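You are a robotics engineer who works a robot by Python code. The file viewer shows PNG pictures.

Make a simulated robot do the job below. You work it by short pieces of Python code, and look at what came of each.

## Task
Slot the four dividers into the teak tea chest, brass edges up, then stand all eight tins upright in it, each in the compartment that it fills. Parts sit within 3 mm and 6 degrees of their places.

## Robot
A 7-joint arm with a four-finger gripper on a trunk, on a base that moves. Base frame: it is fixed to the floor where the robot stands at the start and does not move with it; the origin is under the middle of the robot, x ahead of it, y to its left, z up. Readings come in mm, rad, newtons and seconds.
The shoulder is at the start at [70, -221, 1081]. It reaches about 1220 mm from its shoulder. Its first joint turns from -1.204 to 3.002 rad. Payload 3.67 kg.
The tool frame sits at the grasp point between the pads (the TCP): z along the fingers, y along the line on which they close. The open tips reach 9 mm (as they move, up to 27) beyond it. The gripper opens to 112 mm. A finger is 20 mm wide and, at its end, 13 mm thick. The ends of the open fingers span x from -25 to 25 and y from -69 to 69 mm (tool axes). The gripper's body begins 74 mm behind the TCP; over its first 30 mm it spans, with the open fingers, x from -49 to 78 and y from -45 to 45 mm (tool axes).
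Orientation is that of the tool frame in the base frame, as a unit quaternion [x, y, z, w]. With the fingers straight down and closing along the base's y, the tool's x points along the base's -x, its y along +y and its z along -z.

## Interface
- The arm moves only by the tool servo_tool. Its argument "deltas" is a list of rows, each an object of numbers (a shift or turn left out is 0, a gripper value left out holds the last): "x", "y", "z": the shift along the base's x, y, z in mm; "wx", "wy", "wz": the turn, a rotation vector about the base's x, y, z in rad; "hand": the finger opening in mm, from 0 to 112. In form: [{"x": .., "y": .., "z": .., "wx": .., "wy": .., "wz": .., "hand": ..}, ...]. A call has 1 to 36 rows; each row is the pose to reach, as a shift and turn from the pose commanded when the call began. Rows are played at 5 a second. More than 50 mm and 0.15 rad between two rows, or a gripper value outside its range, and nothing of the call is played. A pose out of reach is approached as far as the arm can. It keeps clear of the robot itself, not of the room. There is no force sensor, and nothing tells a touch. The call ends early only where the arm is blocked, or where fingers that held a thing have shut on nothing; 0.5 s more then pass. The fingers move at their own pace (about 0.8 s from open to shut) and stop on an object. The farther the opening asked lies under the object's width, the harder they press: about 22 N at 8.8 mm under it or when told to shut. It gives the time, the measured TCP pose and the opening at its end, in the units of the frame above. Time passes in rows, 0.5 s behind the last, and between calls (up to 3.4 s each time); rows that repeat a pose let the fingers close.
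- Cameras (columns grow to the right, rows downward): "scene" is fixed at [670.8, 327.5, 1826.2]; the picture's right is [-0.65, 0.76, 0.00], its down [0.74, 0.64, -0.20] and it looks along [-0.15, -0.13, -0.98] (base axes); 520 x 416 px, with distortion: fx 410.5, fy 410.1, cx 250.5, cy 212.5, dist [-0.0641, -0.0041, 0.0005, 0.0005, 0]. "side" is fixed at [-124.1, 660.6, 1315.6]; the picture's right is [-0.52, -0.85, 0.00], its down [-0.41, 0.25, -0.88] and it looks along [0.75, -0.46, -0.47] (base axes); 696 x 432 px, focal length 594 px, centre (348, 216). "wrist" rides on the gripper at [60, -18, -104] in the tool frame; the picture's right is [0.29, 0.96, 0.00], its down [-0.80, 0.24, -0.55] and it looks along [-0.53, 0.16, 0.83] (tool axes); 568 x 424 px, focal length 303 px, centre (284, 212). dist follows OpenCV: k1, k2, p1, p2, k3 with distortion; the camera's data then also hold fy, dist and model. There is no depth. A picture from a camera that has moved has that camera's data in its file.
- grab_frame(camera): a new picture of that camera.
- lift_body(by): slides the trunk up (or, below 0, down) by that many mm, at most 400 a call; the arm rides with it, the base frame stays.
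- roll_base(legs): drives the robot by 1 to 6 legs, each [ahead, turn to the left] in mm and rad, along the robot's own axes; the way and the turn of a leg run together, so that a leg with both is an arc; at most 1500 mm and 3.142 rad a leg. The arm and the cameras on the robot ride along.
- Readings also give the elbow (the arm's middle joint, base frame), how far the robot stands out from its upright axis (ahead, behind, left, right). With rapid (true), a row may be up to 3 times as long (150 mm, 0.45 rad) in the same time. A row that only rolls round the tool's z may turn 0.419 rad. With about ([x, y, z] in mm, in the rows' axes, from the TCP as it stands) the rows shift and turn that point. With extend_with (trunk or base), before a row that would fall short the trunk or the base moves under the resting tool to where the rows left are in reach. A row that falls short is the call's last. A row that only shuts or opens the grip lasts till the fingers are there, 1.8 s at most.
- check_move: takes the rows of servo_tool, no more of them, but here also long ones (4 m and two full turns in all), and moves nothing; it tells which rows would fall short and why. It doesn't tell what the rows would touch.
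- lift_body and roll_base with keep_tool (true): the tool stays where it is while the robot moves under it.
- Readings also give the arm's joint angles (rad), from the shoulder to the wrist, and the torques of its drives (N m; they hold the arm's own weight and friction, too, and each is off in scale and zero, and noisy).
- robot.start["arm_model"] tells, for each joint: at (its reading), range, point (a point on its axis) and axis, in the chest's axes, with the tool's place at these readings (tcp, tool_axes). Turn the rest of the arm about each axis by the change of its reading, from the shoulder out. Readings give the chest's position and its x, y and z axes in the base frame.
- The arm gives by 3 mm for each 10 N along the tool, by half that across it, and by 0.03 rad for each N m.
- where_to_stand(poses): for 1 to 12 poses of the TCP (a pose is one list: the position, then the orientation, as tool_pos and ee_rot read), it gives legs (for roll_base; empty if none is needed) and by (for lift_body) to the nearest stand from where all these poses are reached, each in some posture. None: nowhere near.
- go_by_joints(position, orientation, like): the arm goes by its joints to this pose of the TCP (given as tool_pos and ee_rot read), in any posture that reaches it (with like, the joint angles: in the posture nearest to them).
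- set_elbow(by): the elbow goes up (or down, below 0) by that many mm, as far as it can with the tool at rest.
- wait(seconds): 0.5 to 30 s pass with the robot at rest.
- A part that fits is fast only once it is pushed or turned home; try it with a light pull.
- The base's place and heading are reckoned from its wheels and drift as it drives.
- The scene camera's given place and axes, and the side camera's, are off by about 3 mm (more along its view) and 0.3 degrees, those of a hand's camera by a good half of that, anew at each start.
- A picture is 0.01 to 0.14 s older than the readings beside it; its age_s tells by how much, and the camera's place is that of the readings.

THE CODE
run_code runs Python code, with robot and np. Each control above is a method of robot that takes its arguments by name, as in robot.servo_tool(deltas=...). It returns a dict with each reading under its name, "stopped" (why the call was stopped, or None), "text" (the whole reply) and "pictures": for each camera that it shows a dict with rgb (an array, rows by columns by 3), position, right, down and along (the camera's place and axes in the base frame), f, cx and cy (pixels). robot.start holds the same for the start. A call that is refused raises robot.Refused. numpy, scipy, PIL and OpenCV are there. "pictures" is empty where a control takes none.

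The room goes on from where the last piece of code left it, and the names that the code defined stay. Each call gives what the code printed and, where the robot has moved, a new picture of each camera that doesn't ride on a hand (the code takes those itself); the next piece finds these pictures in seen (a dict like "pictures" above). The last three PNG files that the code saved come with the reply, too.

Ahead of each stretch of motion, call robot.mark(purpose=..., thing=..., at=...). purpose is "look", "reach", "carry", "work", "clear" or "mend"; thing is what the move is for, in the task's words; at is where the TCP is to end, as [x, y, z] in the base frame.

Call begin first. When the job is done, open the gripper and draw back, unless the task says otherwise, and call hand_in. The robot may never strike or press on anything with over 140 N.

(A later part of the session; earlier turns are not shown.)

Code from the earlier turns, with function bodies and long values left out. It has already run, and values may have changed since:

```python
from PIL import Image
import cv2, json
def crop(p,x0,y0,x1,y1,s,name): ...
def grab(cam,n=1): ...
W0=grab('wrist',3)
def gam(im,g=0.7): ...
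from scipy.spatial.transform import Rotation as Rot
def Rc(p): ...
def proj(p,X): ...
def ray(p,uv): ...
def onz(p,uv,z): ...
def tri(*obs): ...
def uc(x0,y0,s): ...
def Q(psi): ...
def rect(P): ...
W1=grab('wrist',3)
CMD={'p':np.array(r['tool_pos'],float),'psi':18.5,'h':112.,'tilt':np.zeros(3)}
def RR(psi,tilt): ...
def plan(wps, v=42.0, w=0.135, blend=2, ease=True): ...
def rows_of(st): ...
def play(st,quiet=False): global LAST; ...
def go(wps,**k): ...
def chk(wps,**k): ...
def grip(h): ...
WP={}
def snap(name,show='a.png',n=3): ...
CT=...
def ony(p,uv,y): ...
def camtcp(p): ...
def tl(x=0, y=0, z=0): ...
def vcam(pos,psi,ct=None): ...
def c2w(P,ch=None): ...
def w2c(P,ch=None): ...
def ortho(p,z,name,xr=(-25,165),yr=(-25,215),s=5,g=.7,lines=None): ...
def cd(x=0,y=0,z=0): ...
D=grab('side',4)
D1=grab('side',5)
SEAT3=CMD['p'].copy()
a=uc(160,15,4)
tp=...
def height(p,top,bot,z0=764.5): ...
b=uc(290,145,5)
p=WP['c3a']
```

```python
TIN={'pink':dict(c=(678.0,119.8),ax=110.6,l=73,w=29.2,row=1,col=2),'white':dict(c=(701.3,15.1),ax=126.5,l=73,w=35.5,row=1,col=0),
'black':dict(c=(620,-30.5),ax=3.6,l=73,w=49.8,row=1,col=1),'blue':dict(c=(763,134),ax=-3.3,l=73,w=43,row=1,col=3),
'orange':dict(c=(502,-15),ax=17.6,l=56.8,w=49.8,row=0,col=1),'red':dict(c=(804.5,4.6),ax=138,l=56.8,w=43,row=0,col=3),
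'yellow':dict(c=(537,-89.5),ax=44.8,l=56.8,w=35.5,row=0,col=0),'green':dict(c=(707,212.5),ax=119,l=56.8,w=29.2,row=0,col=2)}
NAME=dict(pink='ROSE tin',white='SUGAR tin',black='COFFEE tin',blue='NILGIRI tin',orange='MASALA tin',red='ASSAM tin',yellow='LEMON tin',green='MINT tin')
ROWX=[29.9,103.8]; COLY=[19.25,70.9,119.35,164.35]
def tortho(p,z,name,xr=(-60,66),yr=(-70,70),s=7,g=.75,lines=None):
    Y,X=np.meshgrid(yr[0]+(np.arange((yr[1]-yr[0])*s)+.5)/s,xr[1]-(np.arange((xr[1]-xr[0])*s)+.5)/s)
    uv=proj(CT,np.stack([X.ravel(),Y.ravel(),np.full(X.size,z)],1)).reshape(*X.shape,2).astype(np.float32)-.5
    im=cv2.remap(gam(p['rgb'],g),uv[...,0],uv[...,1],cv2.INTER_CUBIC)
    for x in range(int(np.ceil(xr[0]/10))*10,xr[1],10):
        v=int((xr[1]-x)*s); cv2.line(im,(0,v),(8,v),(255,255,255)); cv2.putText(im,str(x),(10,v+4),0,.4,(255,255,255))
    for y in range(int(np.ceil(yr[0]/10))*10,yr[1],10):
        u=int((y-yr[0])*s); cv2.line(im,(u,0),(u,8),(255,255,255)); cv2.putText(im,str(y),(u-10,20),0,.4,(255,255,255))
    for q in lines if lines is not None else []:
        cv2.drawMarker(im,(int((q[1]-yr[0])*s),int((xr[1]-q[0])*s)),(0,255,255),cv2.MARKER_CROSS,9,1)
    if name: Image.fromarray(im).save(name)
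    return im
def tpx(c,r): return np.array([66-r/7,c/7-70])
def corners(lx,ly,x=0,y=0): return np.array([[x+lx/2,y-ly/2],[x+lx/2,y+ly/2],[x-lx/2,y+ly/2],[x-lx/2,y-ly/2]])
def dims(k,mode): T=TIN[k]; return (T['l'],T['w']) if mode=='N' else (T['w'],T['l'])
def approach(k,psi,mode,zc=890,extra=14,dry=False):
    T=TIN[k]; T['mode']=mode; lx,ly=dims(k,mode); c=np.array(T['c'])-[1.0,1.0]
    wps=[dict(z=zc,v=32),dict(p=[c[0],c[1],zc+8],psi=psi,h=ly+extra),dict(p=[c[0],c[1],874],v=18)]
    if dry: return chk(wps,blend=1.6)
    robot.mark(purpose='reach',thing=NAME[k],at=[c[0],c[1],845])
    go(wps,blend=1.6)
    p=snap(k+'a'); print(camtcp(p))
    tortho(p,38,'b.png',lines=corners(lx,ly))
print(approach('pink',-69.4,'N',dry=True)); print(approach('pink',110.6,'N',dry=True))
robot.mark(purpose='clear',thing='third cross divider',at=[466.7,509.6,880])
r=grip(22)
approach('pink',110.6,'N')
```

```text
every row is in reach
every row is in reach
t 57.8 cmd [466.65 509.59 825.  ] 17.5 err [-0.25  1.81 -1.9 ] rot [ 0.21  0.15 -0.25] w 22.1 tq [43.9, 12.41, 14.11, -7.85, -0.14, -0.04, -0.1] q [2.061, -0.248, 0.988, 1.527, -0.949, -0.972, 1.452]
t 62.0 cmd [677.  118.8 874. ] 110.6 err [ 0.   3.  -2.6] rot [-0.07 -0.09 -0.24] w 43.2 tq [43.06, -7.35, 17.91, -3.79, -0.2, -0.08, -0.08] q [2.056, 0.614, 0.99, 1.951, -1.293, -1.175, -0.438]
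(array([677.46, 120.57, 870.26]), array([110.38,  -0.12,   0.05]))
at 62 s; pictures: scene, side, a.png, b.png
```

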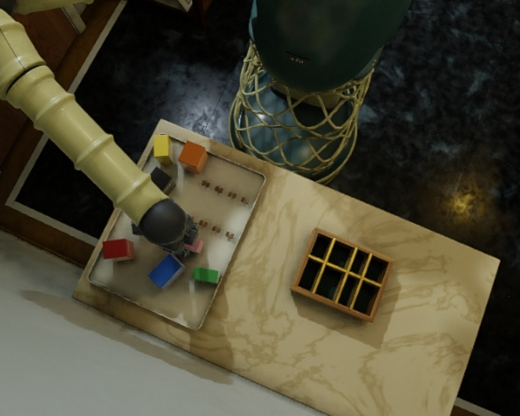

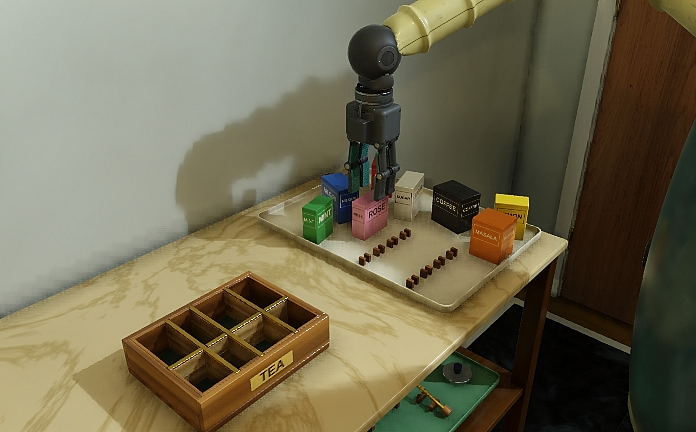

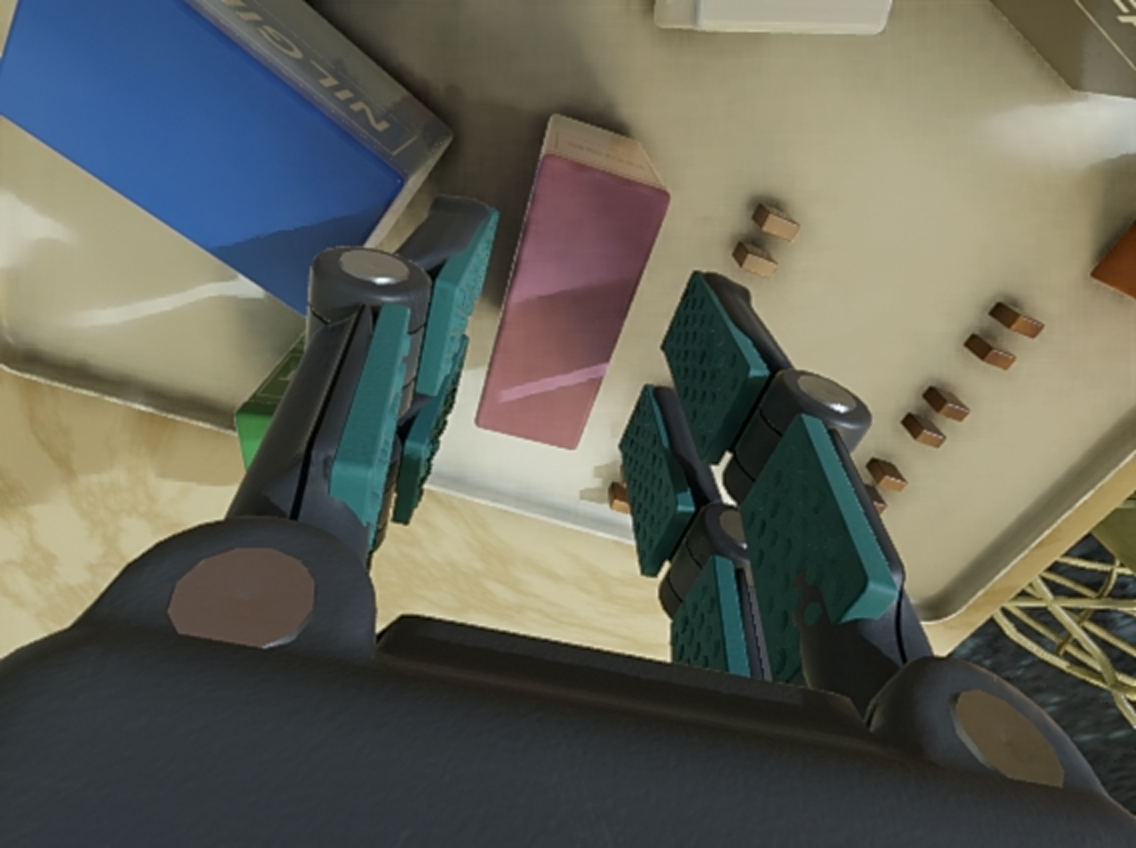

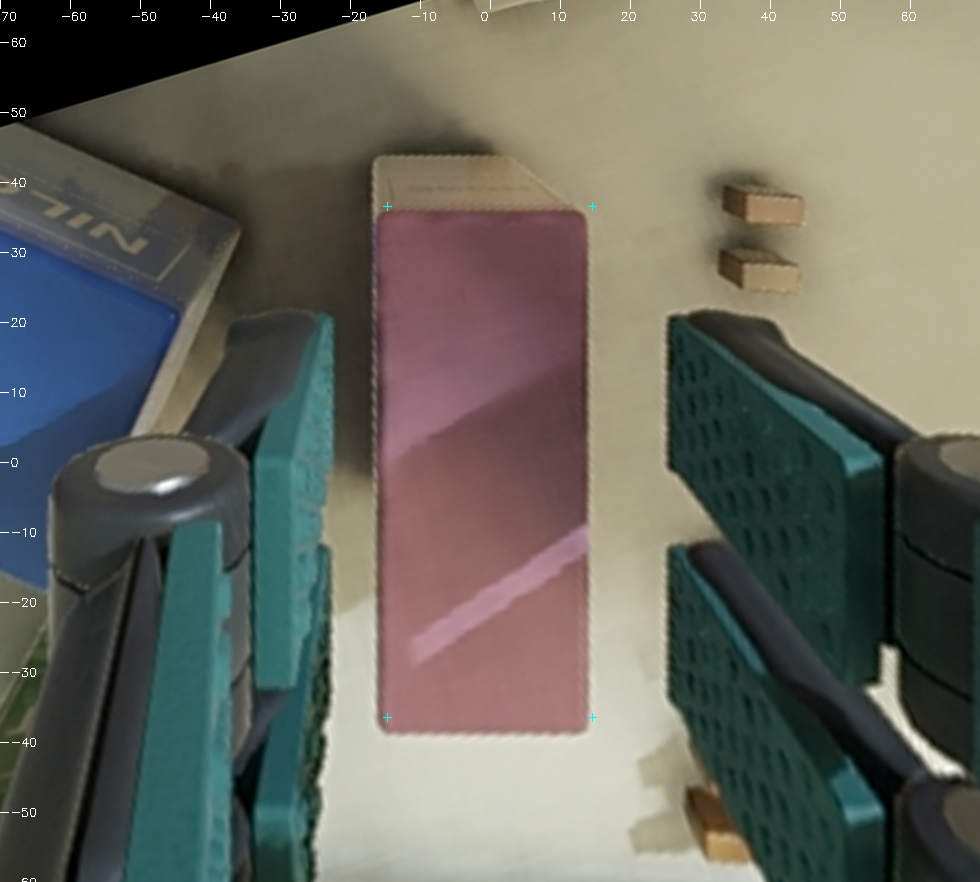

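```python
OFFC=np.array([1.0,0.5])
def take(k,dx,dy,dpsi,dz=28,psi=17.5,off=None,squeeze=12):
    T=TIN[k]; lx,ly=dims(k,T['mode'])
    go([dict(d=tl(dx,dy,8),psi=CMD['psi']+dpsi,v=14),dict(d=[0,0,8-dz],v=22)],blend=1.2)
    r=grip(ly-squeeze); T['zg']=CMD['p'][2]; T['wg']=r['width']
    snap(k+'b',None)
    if abs(r['width']-ly)>3: print('odd width'); return
    o=OFFC if off is None else off
    t=c2w([ROWX[T['row']]+o[0],COLY[T['col']]+o[1],T['zg']+58])
    robot.mark(purpose='carry',thing=NAME[k],at=[t[0],t[1],T['zg']+4])
    zc=T['zg']+102
    go([dict(z=zc,v=36),dict(p=[t[0],t[1],zc],psi=psi),dict(p=t,v=16)],blend=1.5)
    look(k,'c')
def look(k,s):
    p=snap(k+s,None); print(camtcp(p),w2c(p['position']),w2c(camtcp(p)[0]))
    ortho(p,815.7,'a.png')
    D=grab('side',4); crop(gam(D['rgb']),115,215,335,400,6,'b.png')
    return p
take('pink',-0.2,-1.0,0)
tortho(WP['pinkc'],8,'c.png',lines=corners(74,30))
```

```text
t 63.1 cmd [677.87 119.34 846.  ] 110.6 err [ 0.43  2.96 -2.5 ] rot [-0.07 -0.09 -0.24] w 43.2 tq [44.81, -5.55, 17.85, -3.13, -0.16, -0.17, -0.1] q [2.018, 0.607, 0.977, 1.948, -1.33, -1.148, -0.426]
t 63.7 cmd [677.87 119.34 846.  ] 110.6 err [ 0.73  2.26 -1.1 ] rot [-0.07 -0.09 -0.24] w 30.0 tq [43.61, -5.87, 17.45, -3.5, -0.09, -0.18, -0.14] q [2.019, 0.607, 0.977, 1.948, -1.33, -1.148, -0.424]
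t 68.1 cmd [511.18 504.14 904.  ] 17.5 err [ 1.62  1.26 -1.  ] rot [-0.13  0.1  -0.01] w 30.0 tq [44.17, 12.66, 13.87, -9.86, -0.06, -0.3, -0.14] q [2.14, -0.194, 1.005, 1.471, -0.845, -1.068, 1.319]
(array([512.46, 505.33, 903.63]), array([17.41,  0.11, -0.11])) [  46.66  102.62 1007.8 ] [106.37 120.61 903.63]
at 68 s; pictures: scene, side, a.png, b.png, c.png
```

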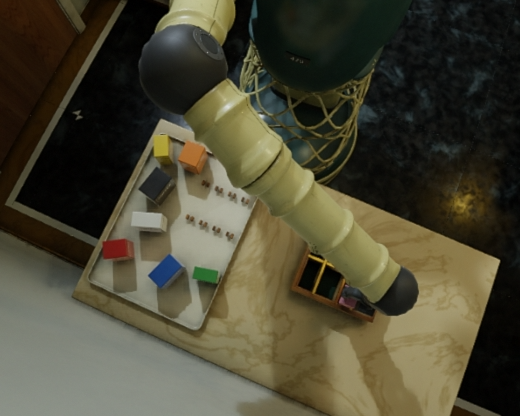

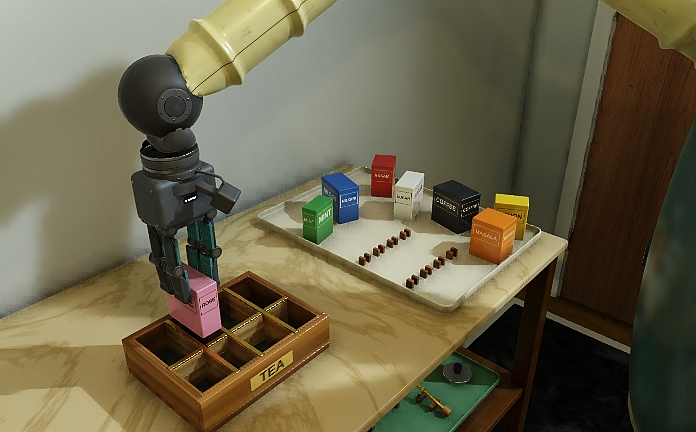

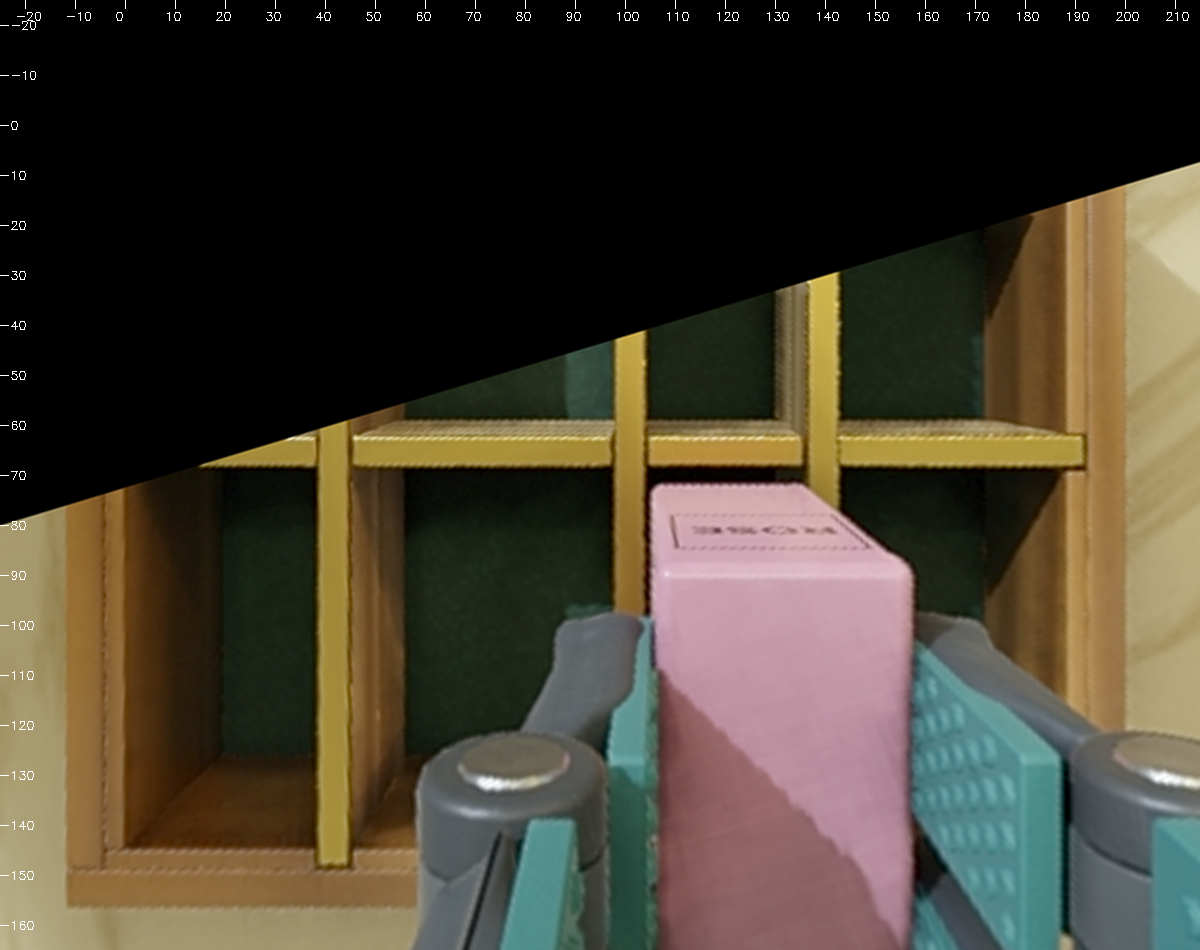

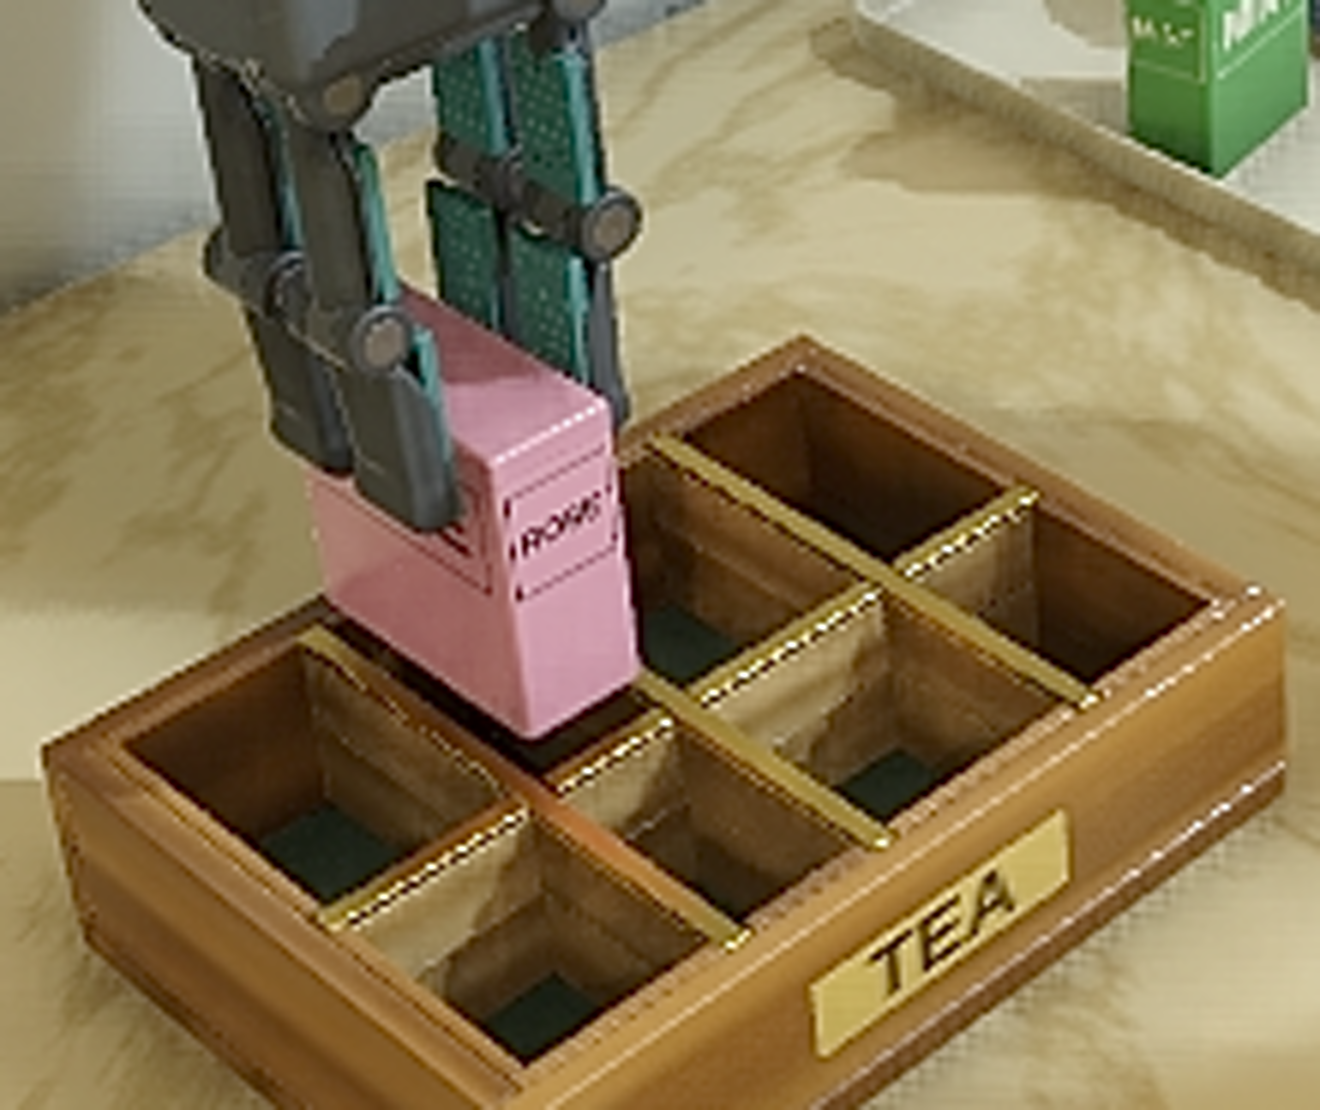

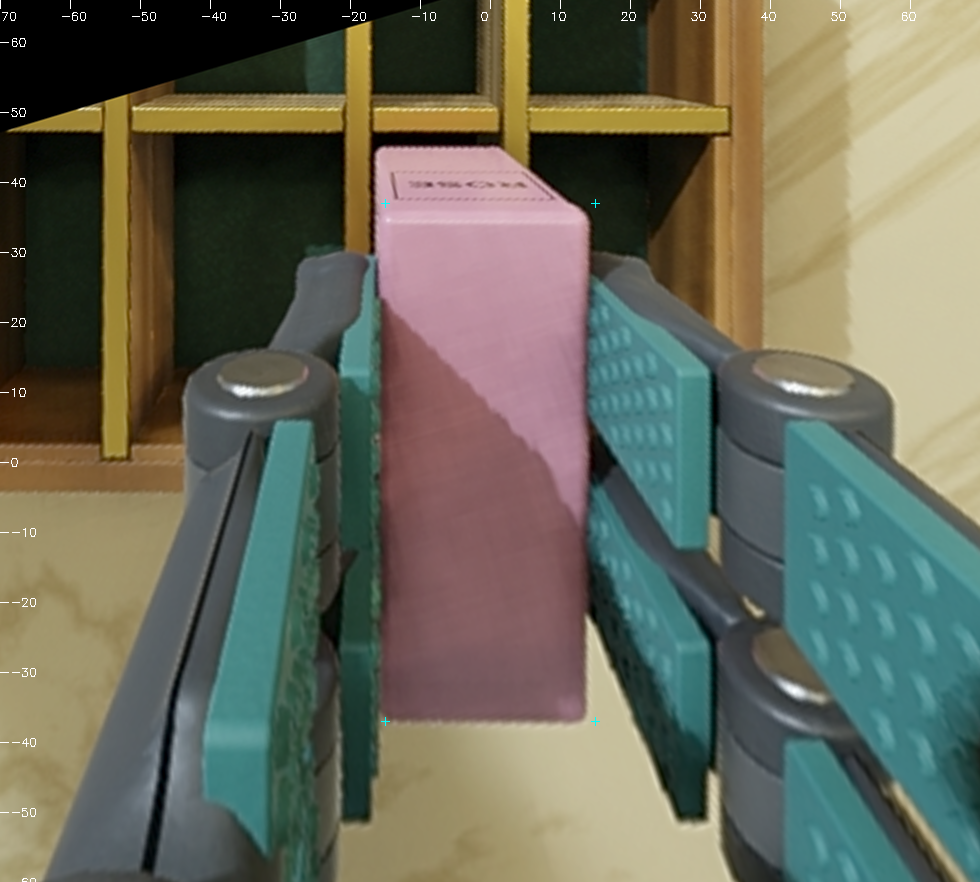

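```python
AM=robot.start['arm_model']
def jac(q):
    Rm=np.eye(3);t=np.zeros(3);P=[];A=[]
    for i in range(7):
        pt=Rm@np.array(AM['point'][i])+t; ax=Rm@np.array(AM['axis'][i]); P.append(pt);A.append(ax)
        Ri=Rot.from_rotvec(ax*(q[i]-AM['at'][i])).as_matrix(); Rm=Ri@Rm; t=Ri@(t-pt)+pt
    tcp=Rm@np.array(AM['tcp'])+t
    return np.array([np.cross(a,tcp-p_)/1000 for a,p_ in zip(A,P)])
def fz(r0,r1):
    J=jac(r1['joint angles'])[:4,2]; d=(np.array(r0['joint torques'])-np.array(r1['joint torques']))[:4]; w=np.array([1,1,3,3.])
    return float((w*J)@d/((w*J)@J))
def insert(k,dx,dy,dpsi=0,zend=None):
    T=TIN[k]; r0=LAST
    r=go([dict(d=cd(dx,dy,-4),psi=CMD['psi']+dpsi,n=1.2),dict(z=T['zg']+44,v=6)],blend=1)
    F=fz(r0,r); print('Fz',round(F,1)); snap(k+'d',None)
    if F>3: look(k,'d'); return False
    ze=T['zg']+4.0 if zend is None else zend
    r=go([dict(z=ze+5,v=15),dict(z=ze,v=5)],blend=1); print('Fz',round(fz(r0,r),1),'cmd in chest',w2c(CMD['p'])[:2]-[ROWX[T['row']],COLY[T['col']]])
    p=look(k,'e'); crop(gam(p['rgb'],.8),0,0,568,424,2,'a.png'); return True
insert('pink',-0.7,0.5)
```

```text
t 69.1 cmd [510.37 504.4  890.  ] 17.5 err [ 1.03  1.8  -1.3 ] rot [-0.15  0.21 -0.01] w 30.0 tq [45.12, 12.62, 13.79, -9.54, -0.26, -0.07, -0.06] q [2.129, -0.202, 0.991, 1.473, -0.848, -1.051, 1.321]
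Fz -0.2
t 70.4 cmd [510.37 504.4  850.  ] 17.5 err [0.83 2.8  0.5 ] rot [-0.11 -0.02 -0.01] w 30.0 tq [41.59, 10.54, 11.29, -8.22, -0.24, -0.09, -0.12] q [2.089, -0.222, 0.958, 1.475, -0.878, -1.005, 1.339]
Fz 6.2 cmd in chest [0.3 1. ]
(array([511.77, 505.86, 850.24]), array([17.38,  0.01, -0.08])) [ 45.95 103.37 954.3 ] [105.87 121.32 850.24]
at 70 s; pictures: scene, side, b.png, a.png
```

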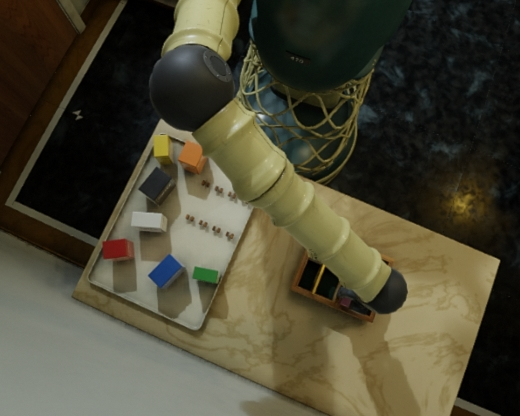

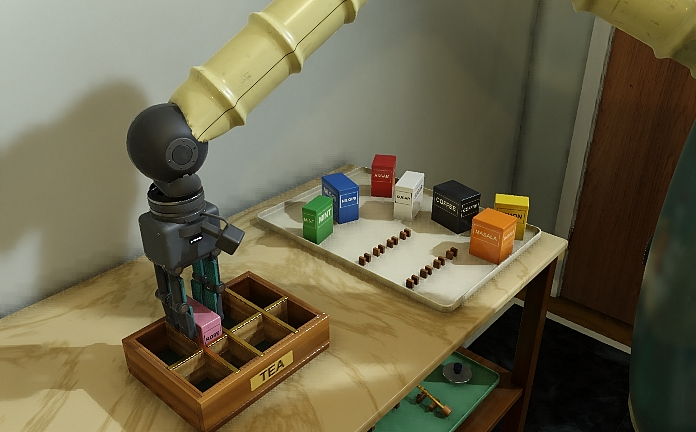

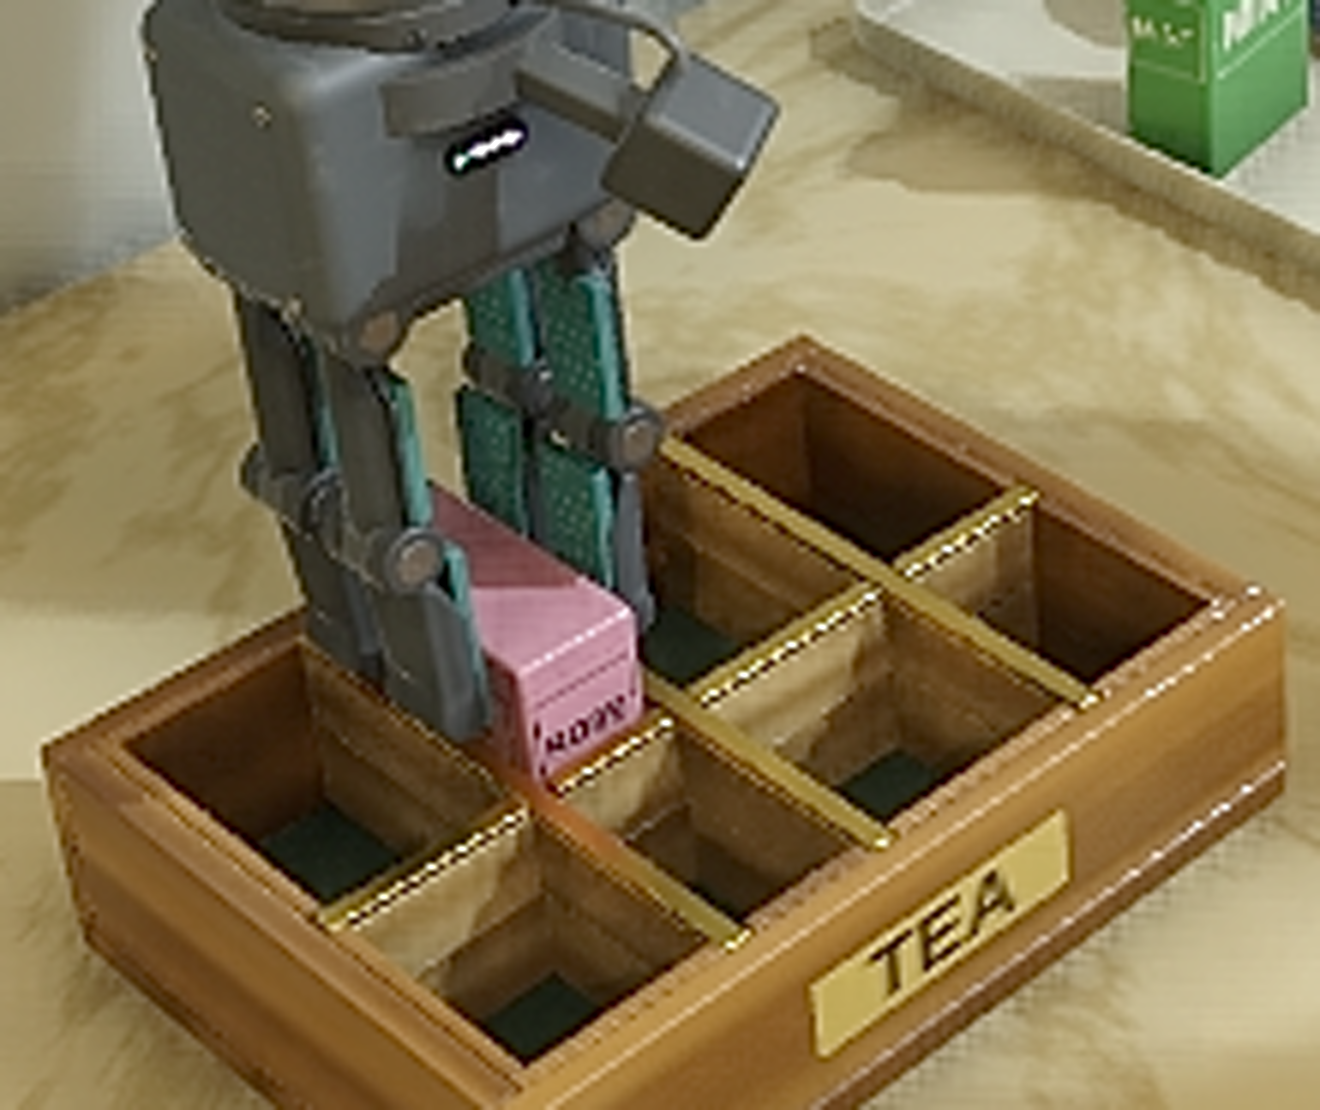

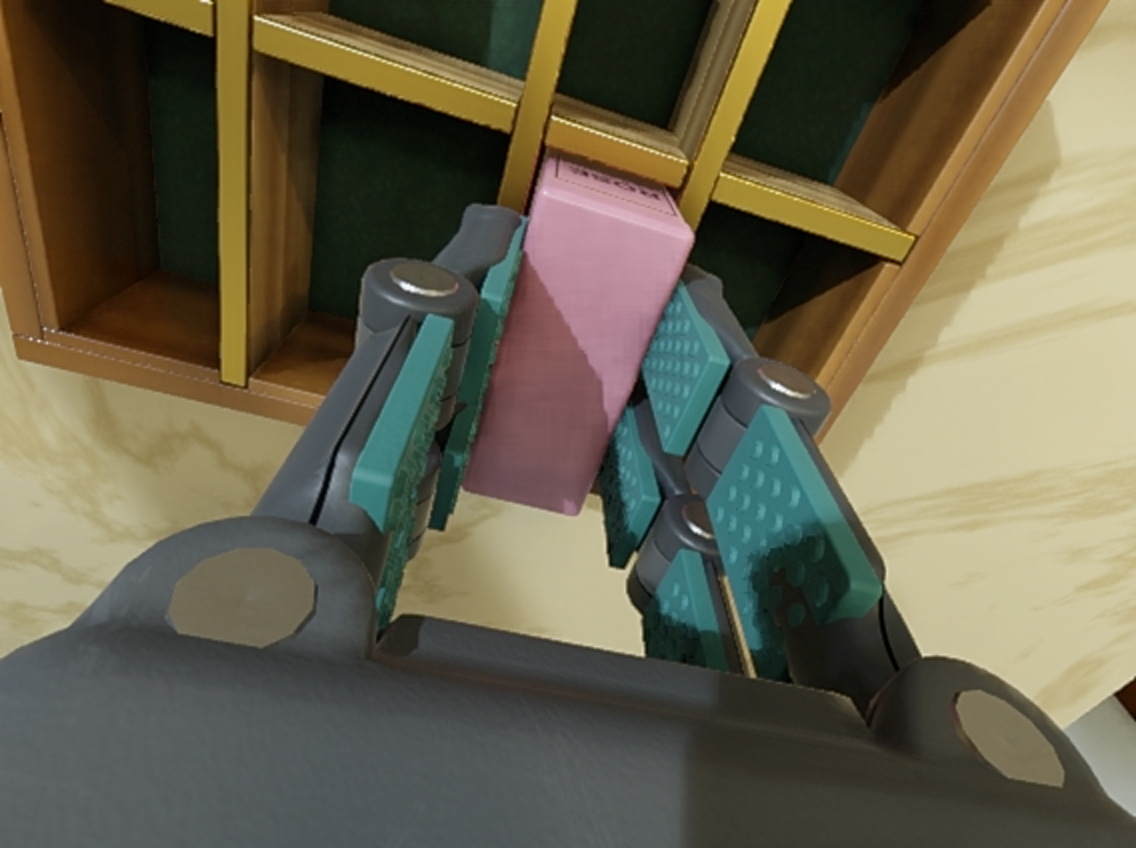

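```python
def release(k,extra=10):
    robot.mark(purpose='clear',thing=NAME[k],at=[CMD['p'][0],CMD['p'][1],890])
    return grip(TIN[k]['wg']+extra)
for T in TIN.values(): T['l']+=0.7; T['w']+=0.8
release('pink')
print(approach('white',-53.4,'N',dry=True))
approach('white',-53.4,'N',extra=13)
```

```text
t 71.1 cmd [510.37 504.4  850.  ] 17.5 err [ 1.23  1.9  -2.1 ] rot [-0.23 -0.03 -0.01] w 39.6 tq [44.65, 12.3, 13.95, -8.46, -0.1, -0.04, -0.11] q [2.087, -0.223, 0.956, 1.475, -0.878, -1.004, 1.34]
every row is in reach
t 75.6 cmd [700.3  14.1 874. ] -53.4 err [ 1.5  2.4 -1.8] rot [ 0.15  0.05 -0.09] w 48.4 tq [38.99, -10.27, 10.51, -7.71, -0.03, -0.14, -0.13] q [2.461, 0.41, 0.354, 2.005, -0.853, -0.74, 2.0]
(array([701.1 ,  15.86, 874.94]), array([-53.6 ,  -0.01,   0.09]))
at 76 s; pictures: scene, side, a.png, b.png
```

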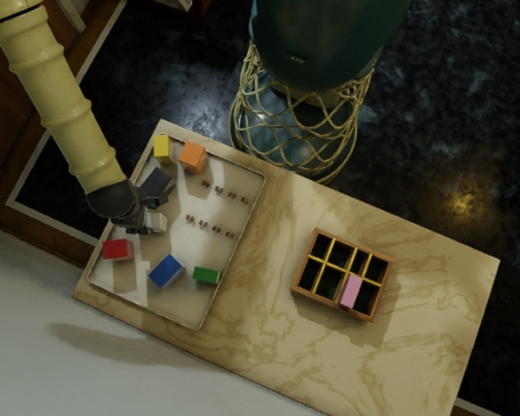

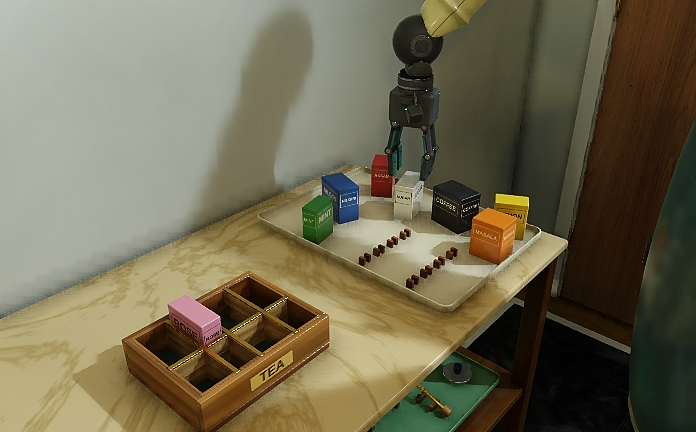

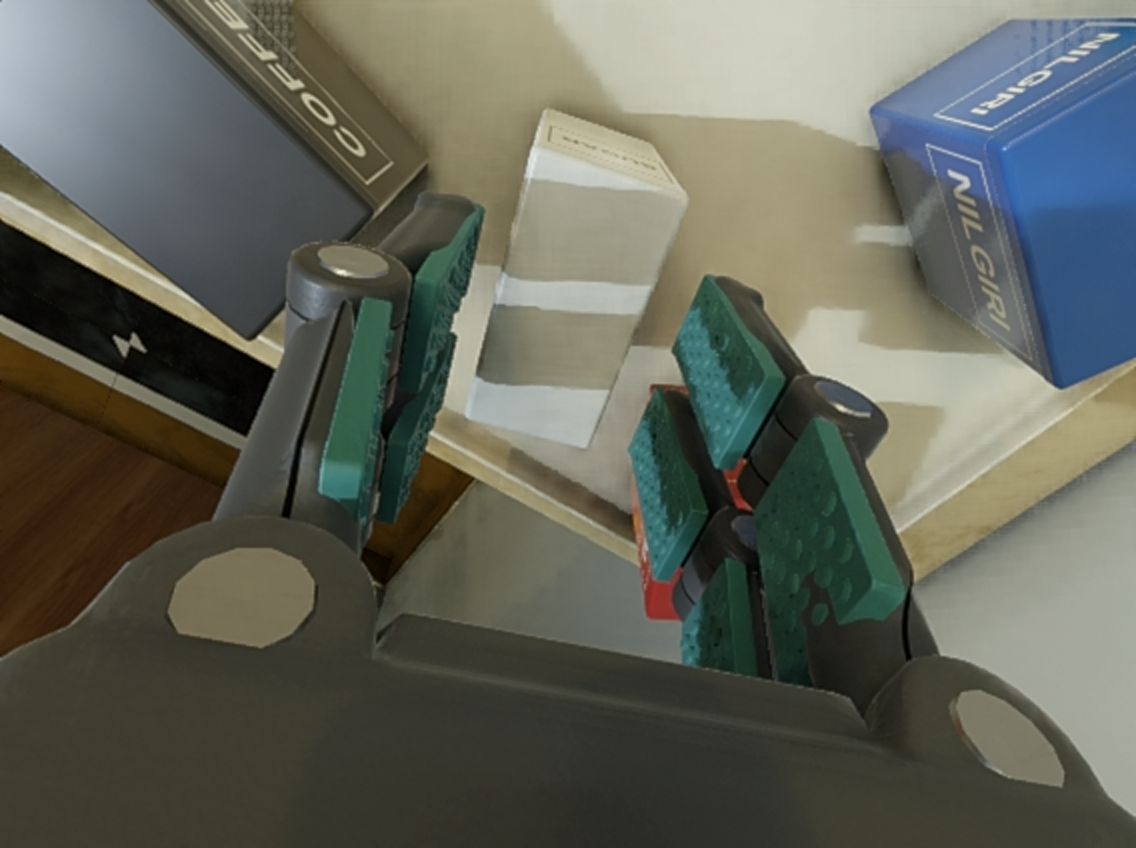

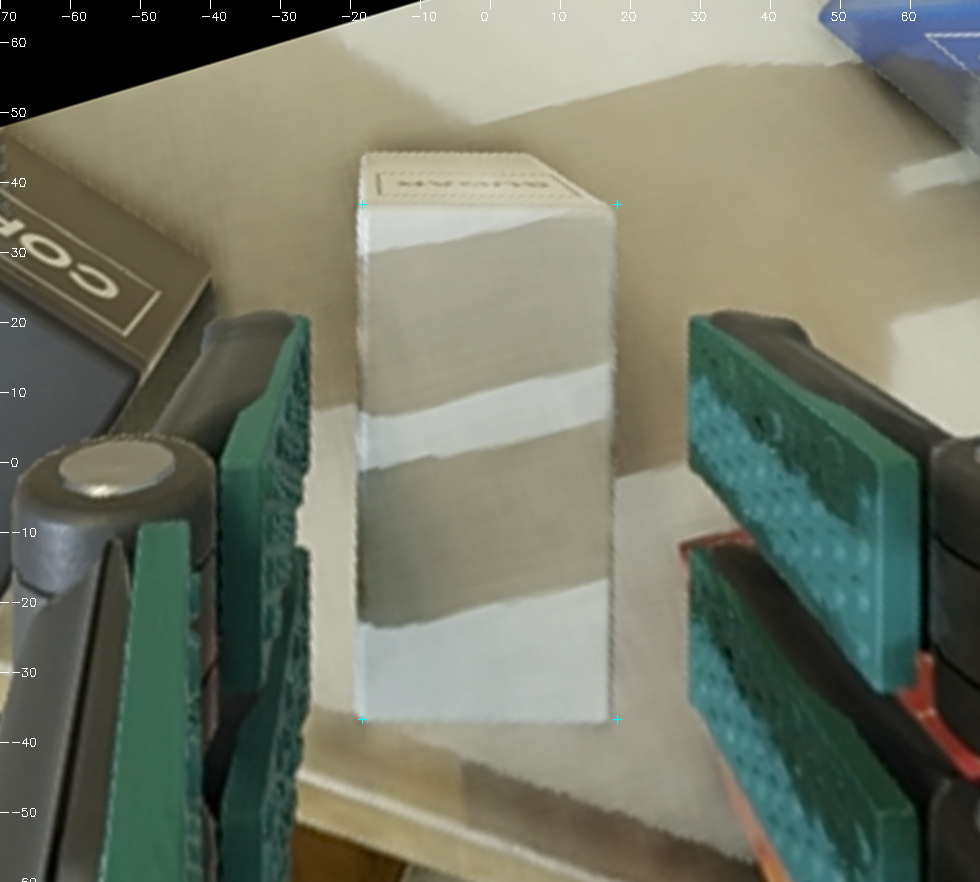

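```python
OFFC=np.array([0.5,1.0])
take('white',0.1,-0.2,-0.3,dz=29)
tortho(WP['whitec'],9,'c.png',lines=corners(74,36.3))
```

```text
t 76.7 cmd [700.08  14.06 845.  ] -53.7 err [ 0.82  1.34 -1.4 ] rot [ 0.05  0.1  -0.3 ] w 48.4 tq [39.58, -9.43, 10.36, -6.59, -0.14, -0.01, -0.05] q [2.419, 0.393, 0.335, 2.007, -0.878, -0.688, 2.025]
t 77.2 cmd [700.08  14.06 845.  ] -53.7 err [ 0.72  1.34 -1.7 ] rot [ 0.05  0.1  -0.3 ] w 36.8 tq [39.16, -8.33, 9.9, -7.66, -0.2, -0.23, -0.13] q [2.419, 0.393, 0.335, 2.007, -0.878, -0.688, 2.025]
t 81.3 cmd [540.33 408.89 903.  ] 17.5 err [ 2.77  2.21 -1.8 ] rot [ 0.21  0.15 -0.36] w 36.8 tq [44.51, 9.94, 14.15, -8.97, -0.03, -0.19, -0.1] q [2.203, -0.04, 0.942, 1.674, -0.869, -0.983, 1.306]
(array([543.39, 410.8 , 900.42]), array([17.2 ,  0.22,  0.2 ])) [  48.04    2.8  1004.5 ] [107.79  21.16 900.42]
at 81 s; pictures: scene, side, a.png, b.png, c.png
```

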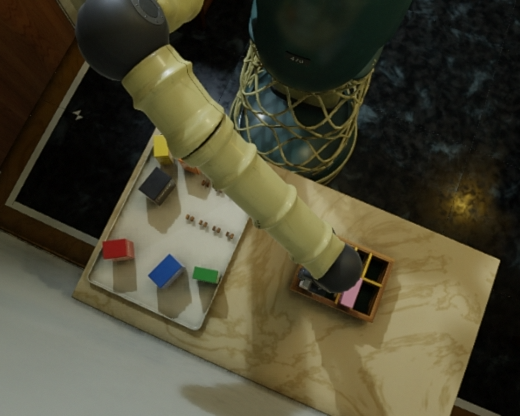

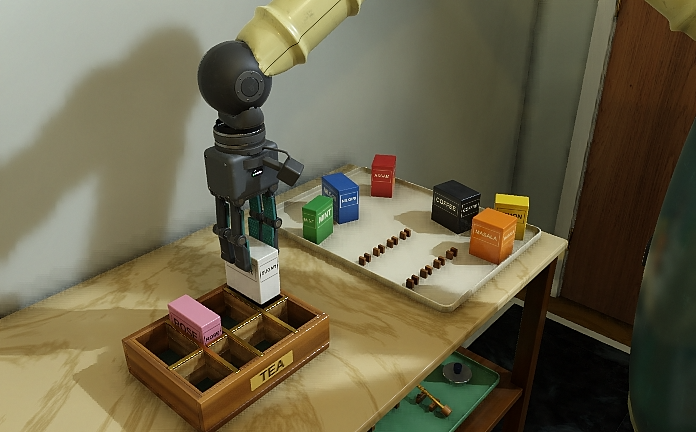

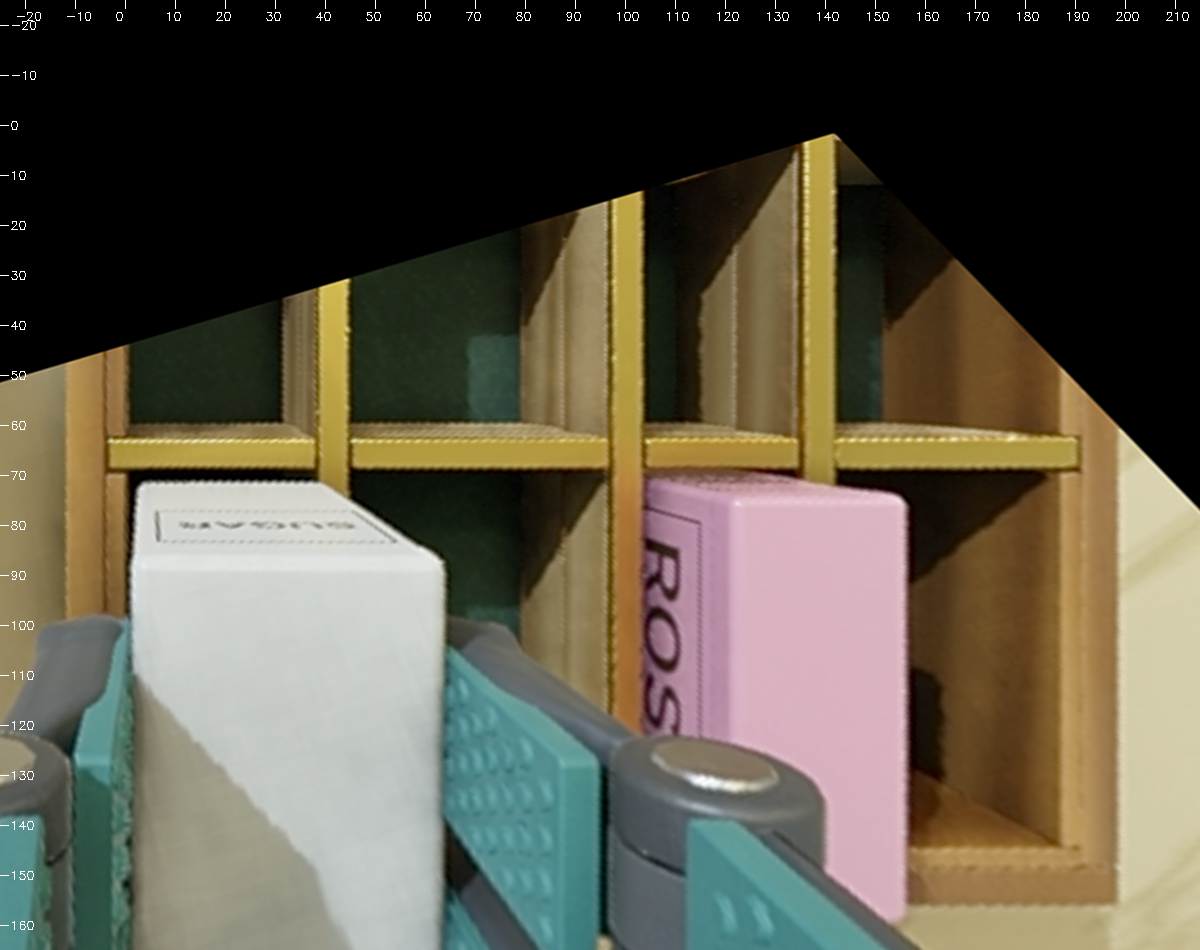

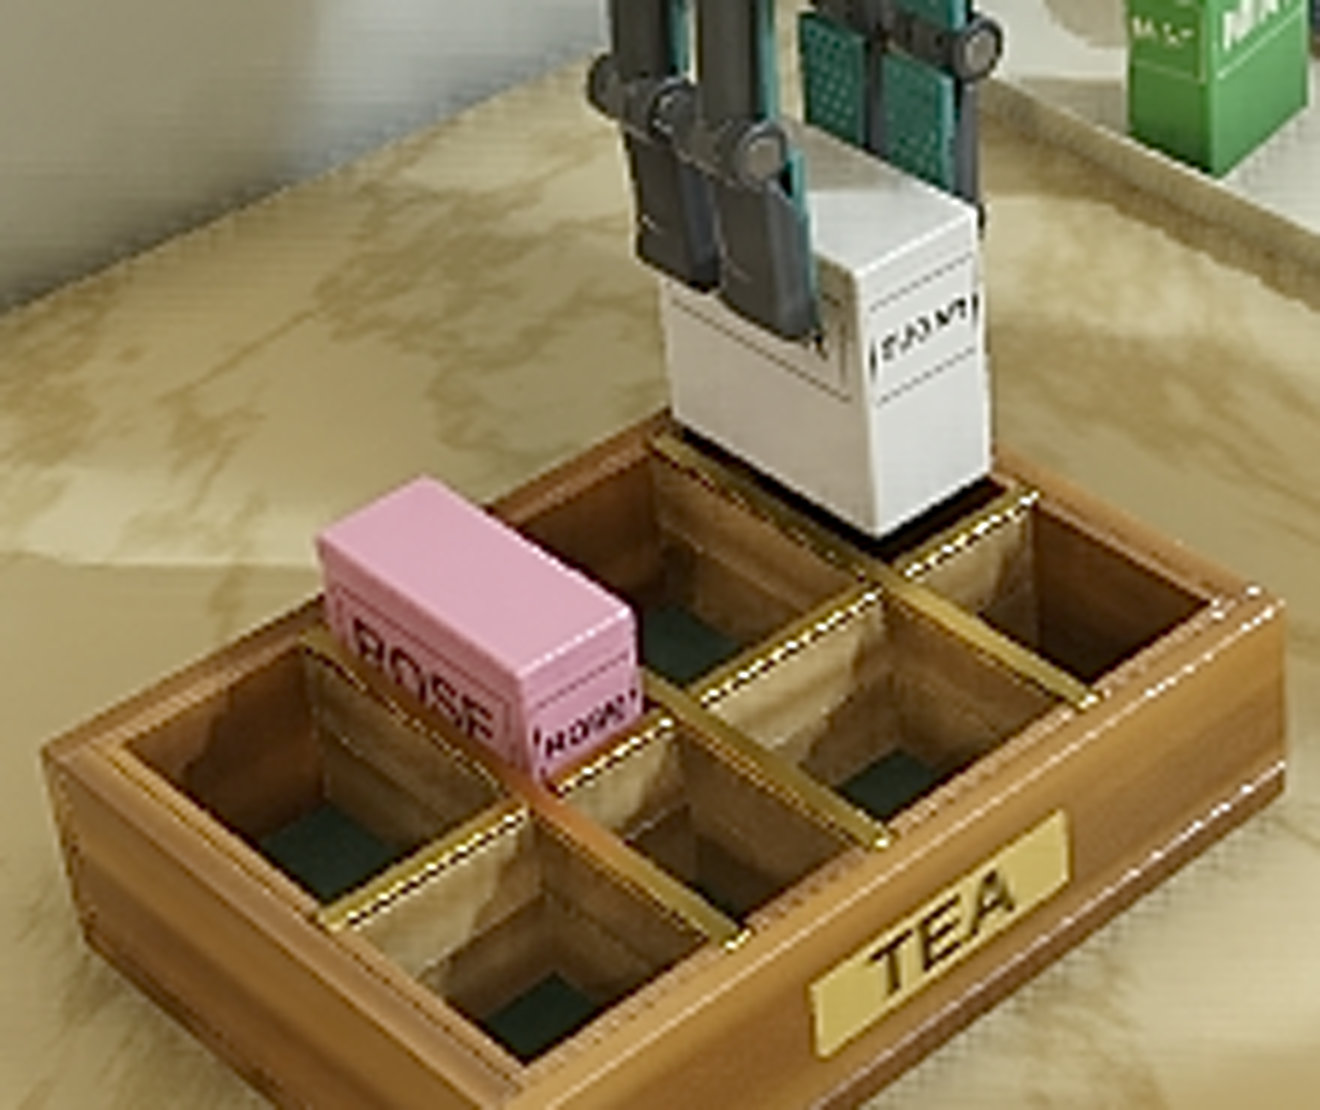

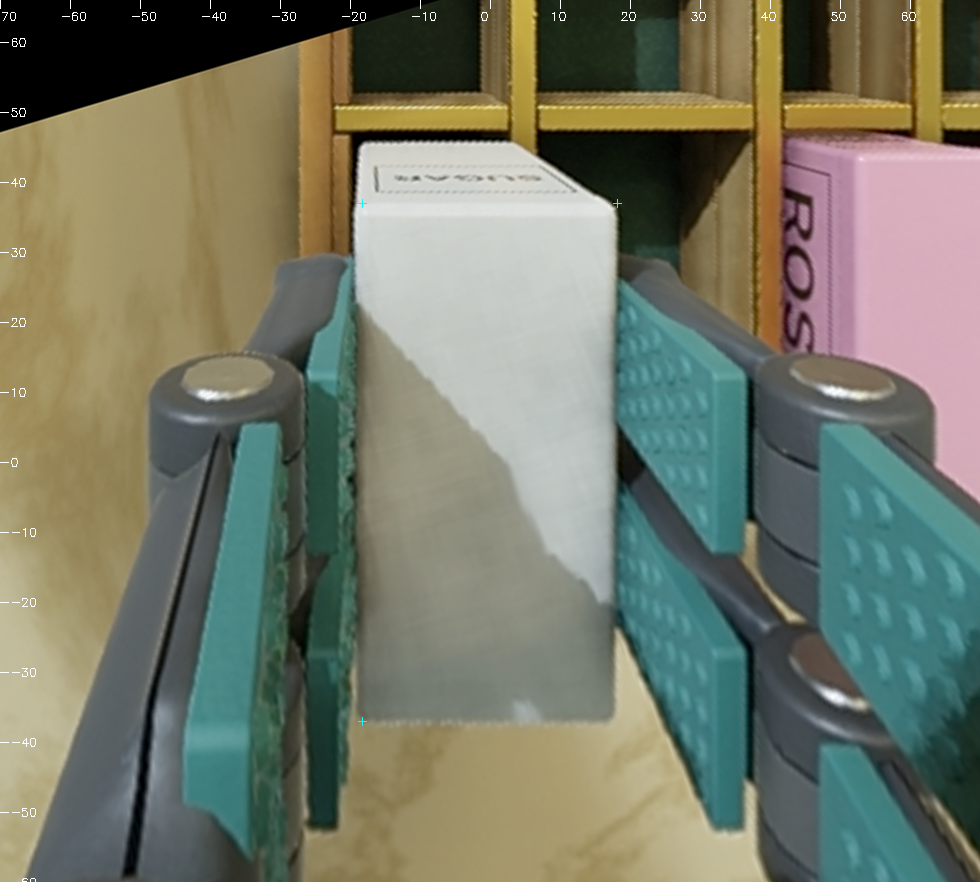

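```python
def insert(k,dx,dy,dpsi=0,zend=None):
    T=TIN[k]; r0=LAST
    r=go([dict(d=cd(dx,dy,-2),psi=CMD['psi']+dpsi,n=1.2),dict(z=T['zg']+45,v=5)],blend=1)
    F=fz(r0,r); print('Fz',round(F,1)); snap(k+'d',None)
    if F>3: look(k,'d'); return False
    ze=T['zg']+4.3 if zend is None else zend
    r=go([dict(z=ze+5,v=15),dict(z=ze,v=5)],blend=1); print('Fz',round(fz(r0,r),1),'cmd in chest',w2c(CMD['p'])[:2]-[ROWX[T['row']],COLY[T['col']]])
    p=look(k,'e'); crop(gam(p['rgb'],.8),0,0,568,424,2,'a.png'); return True
insert('white',-0.6,-0.9,0.1)
```

```text
t 82.5 cmd [540.02 407.86 890.  ] 17.6 err [ 1.78  2.94 -2.  ] rot [ 0.21  0.15 -0.46] w 36.8 tq [44.02, 9.21, 13.63, -9.28, -0.11, -0.14, -0.14] q [2.194, -0.049, 0.927, 1.681, -0.874, -0.962, 1.311]
Fz 0.8
t 83.8 cmd [540.02 407.86 849.3 ] 17.6 err [0.48 1.94 0.2 ] rot [ 0.1   0.13 -0.46] w 36.8 tq [43.0, 8.77, 11.91, -7.23, -0.25, -0.02, -0.05] q [2.154, -0.07, 0.895, 1.682, -0.909, -0.915, 1.332]
Fz 5.2 cmd in chest [-0.1  0.1]
(array([541.62, 409.43, 848.7 ]), array([17.14,  0.17,  0.08])) [ 45.9    2.31 952.8 ] [105.7   20.38 848.7 ]
at 84 s; pictures: scene, side, b.png, a.png
```

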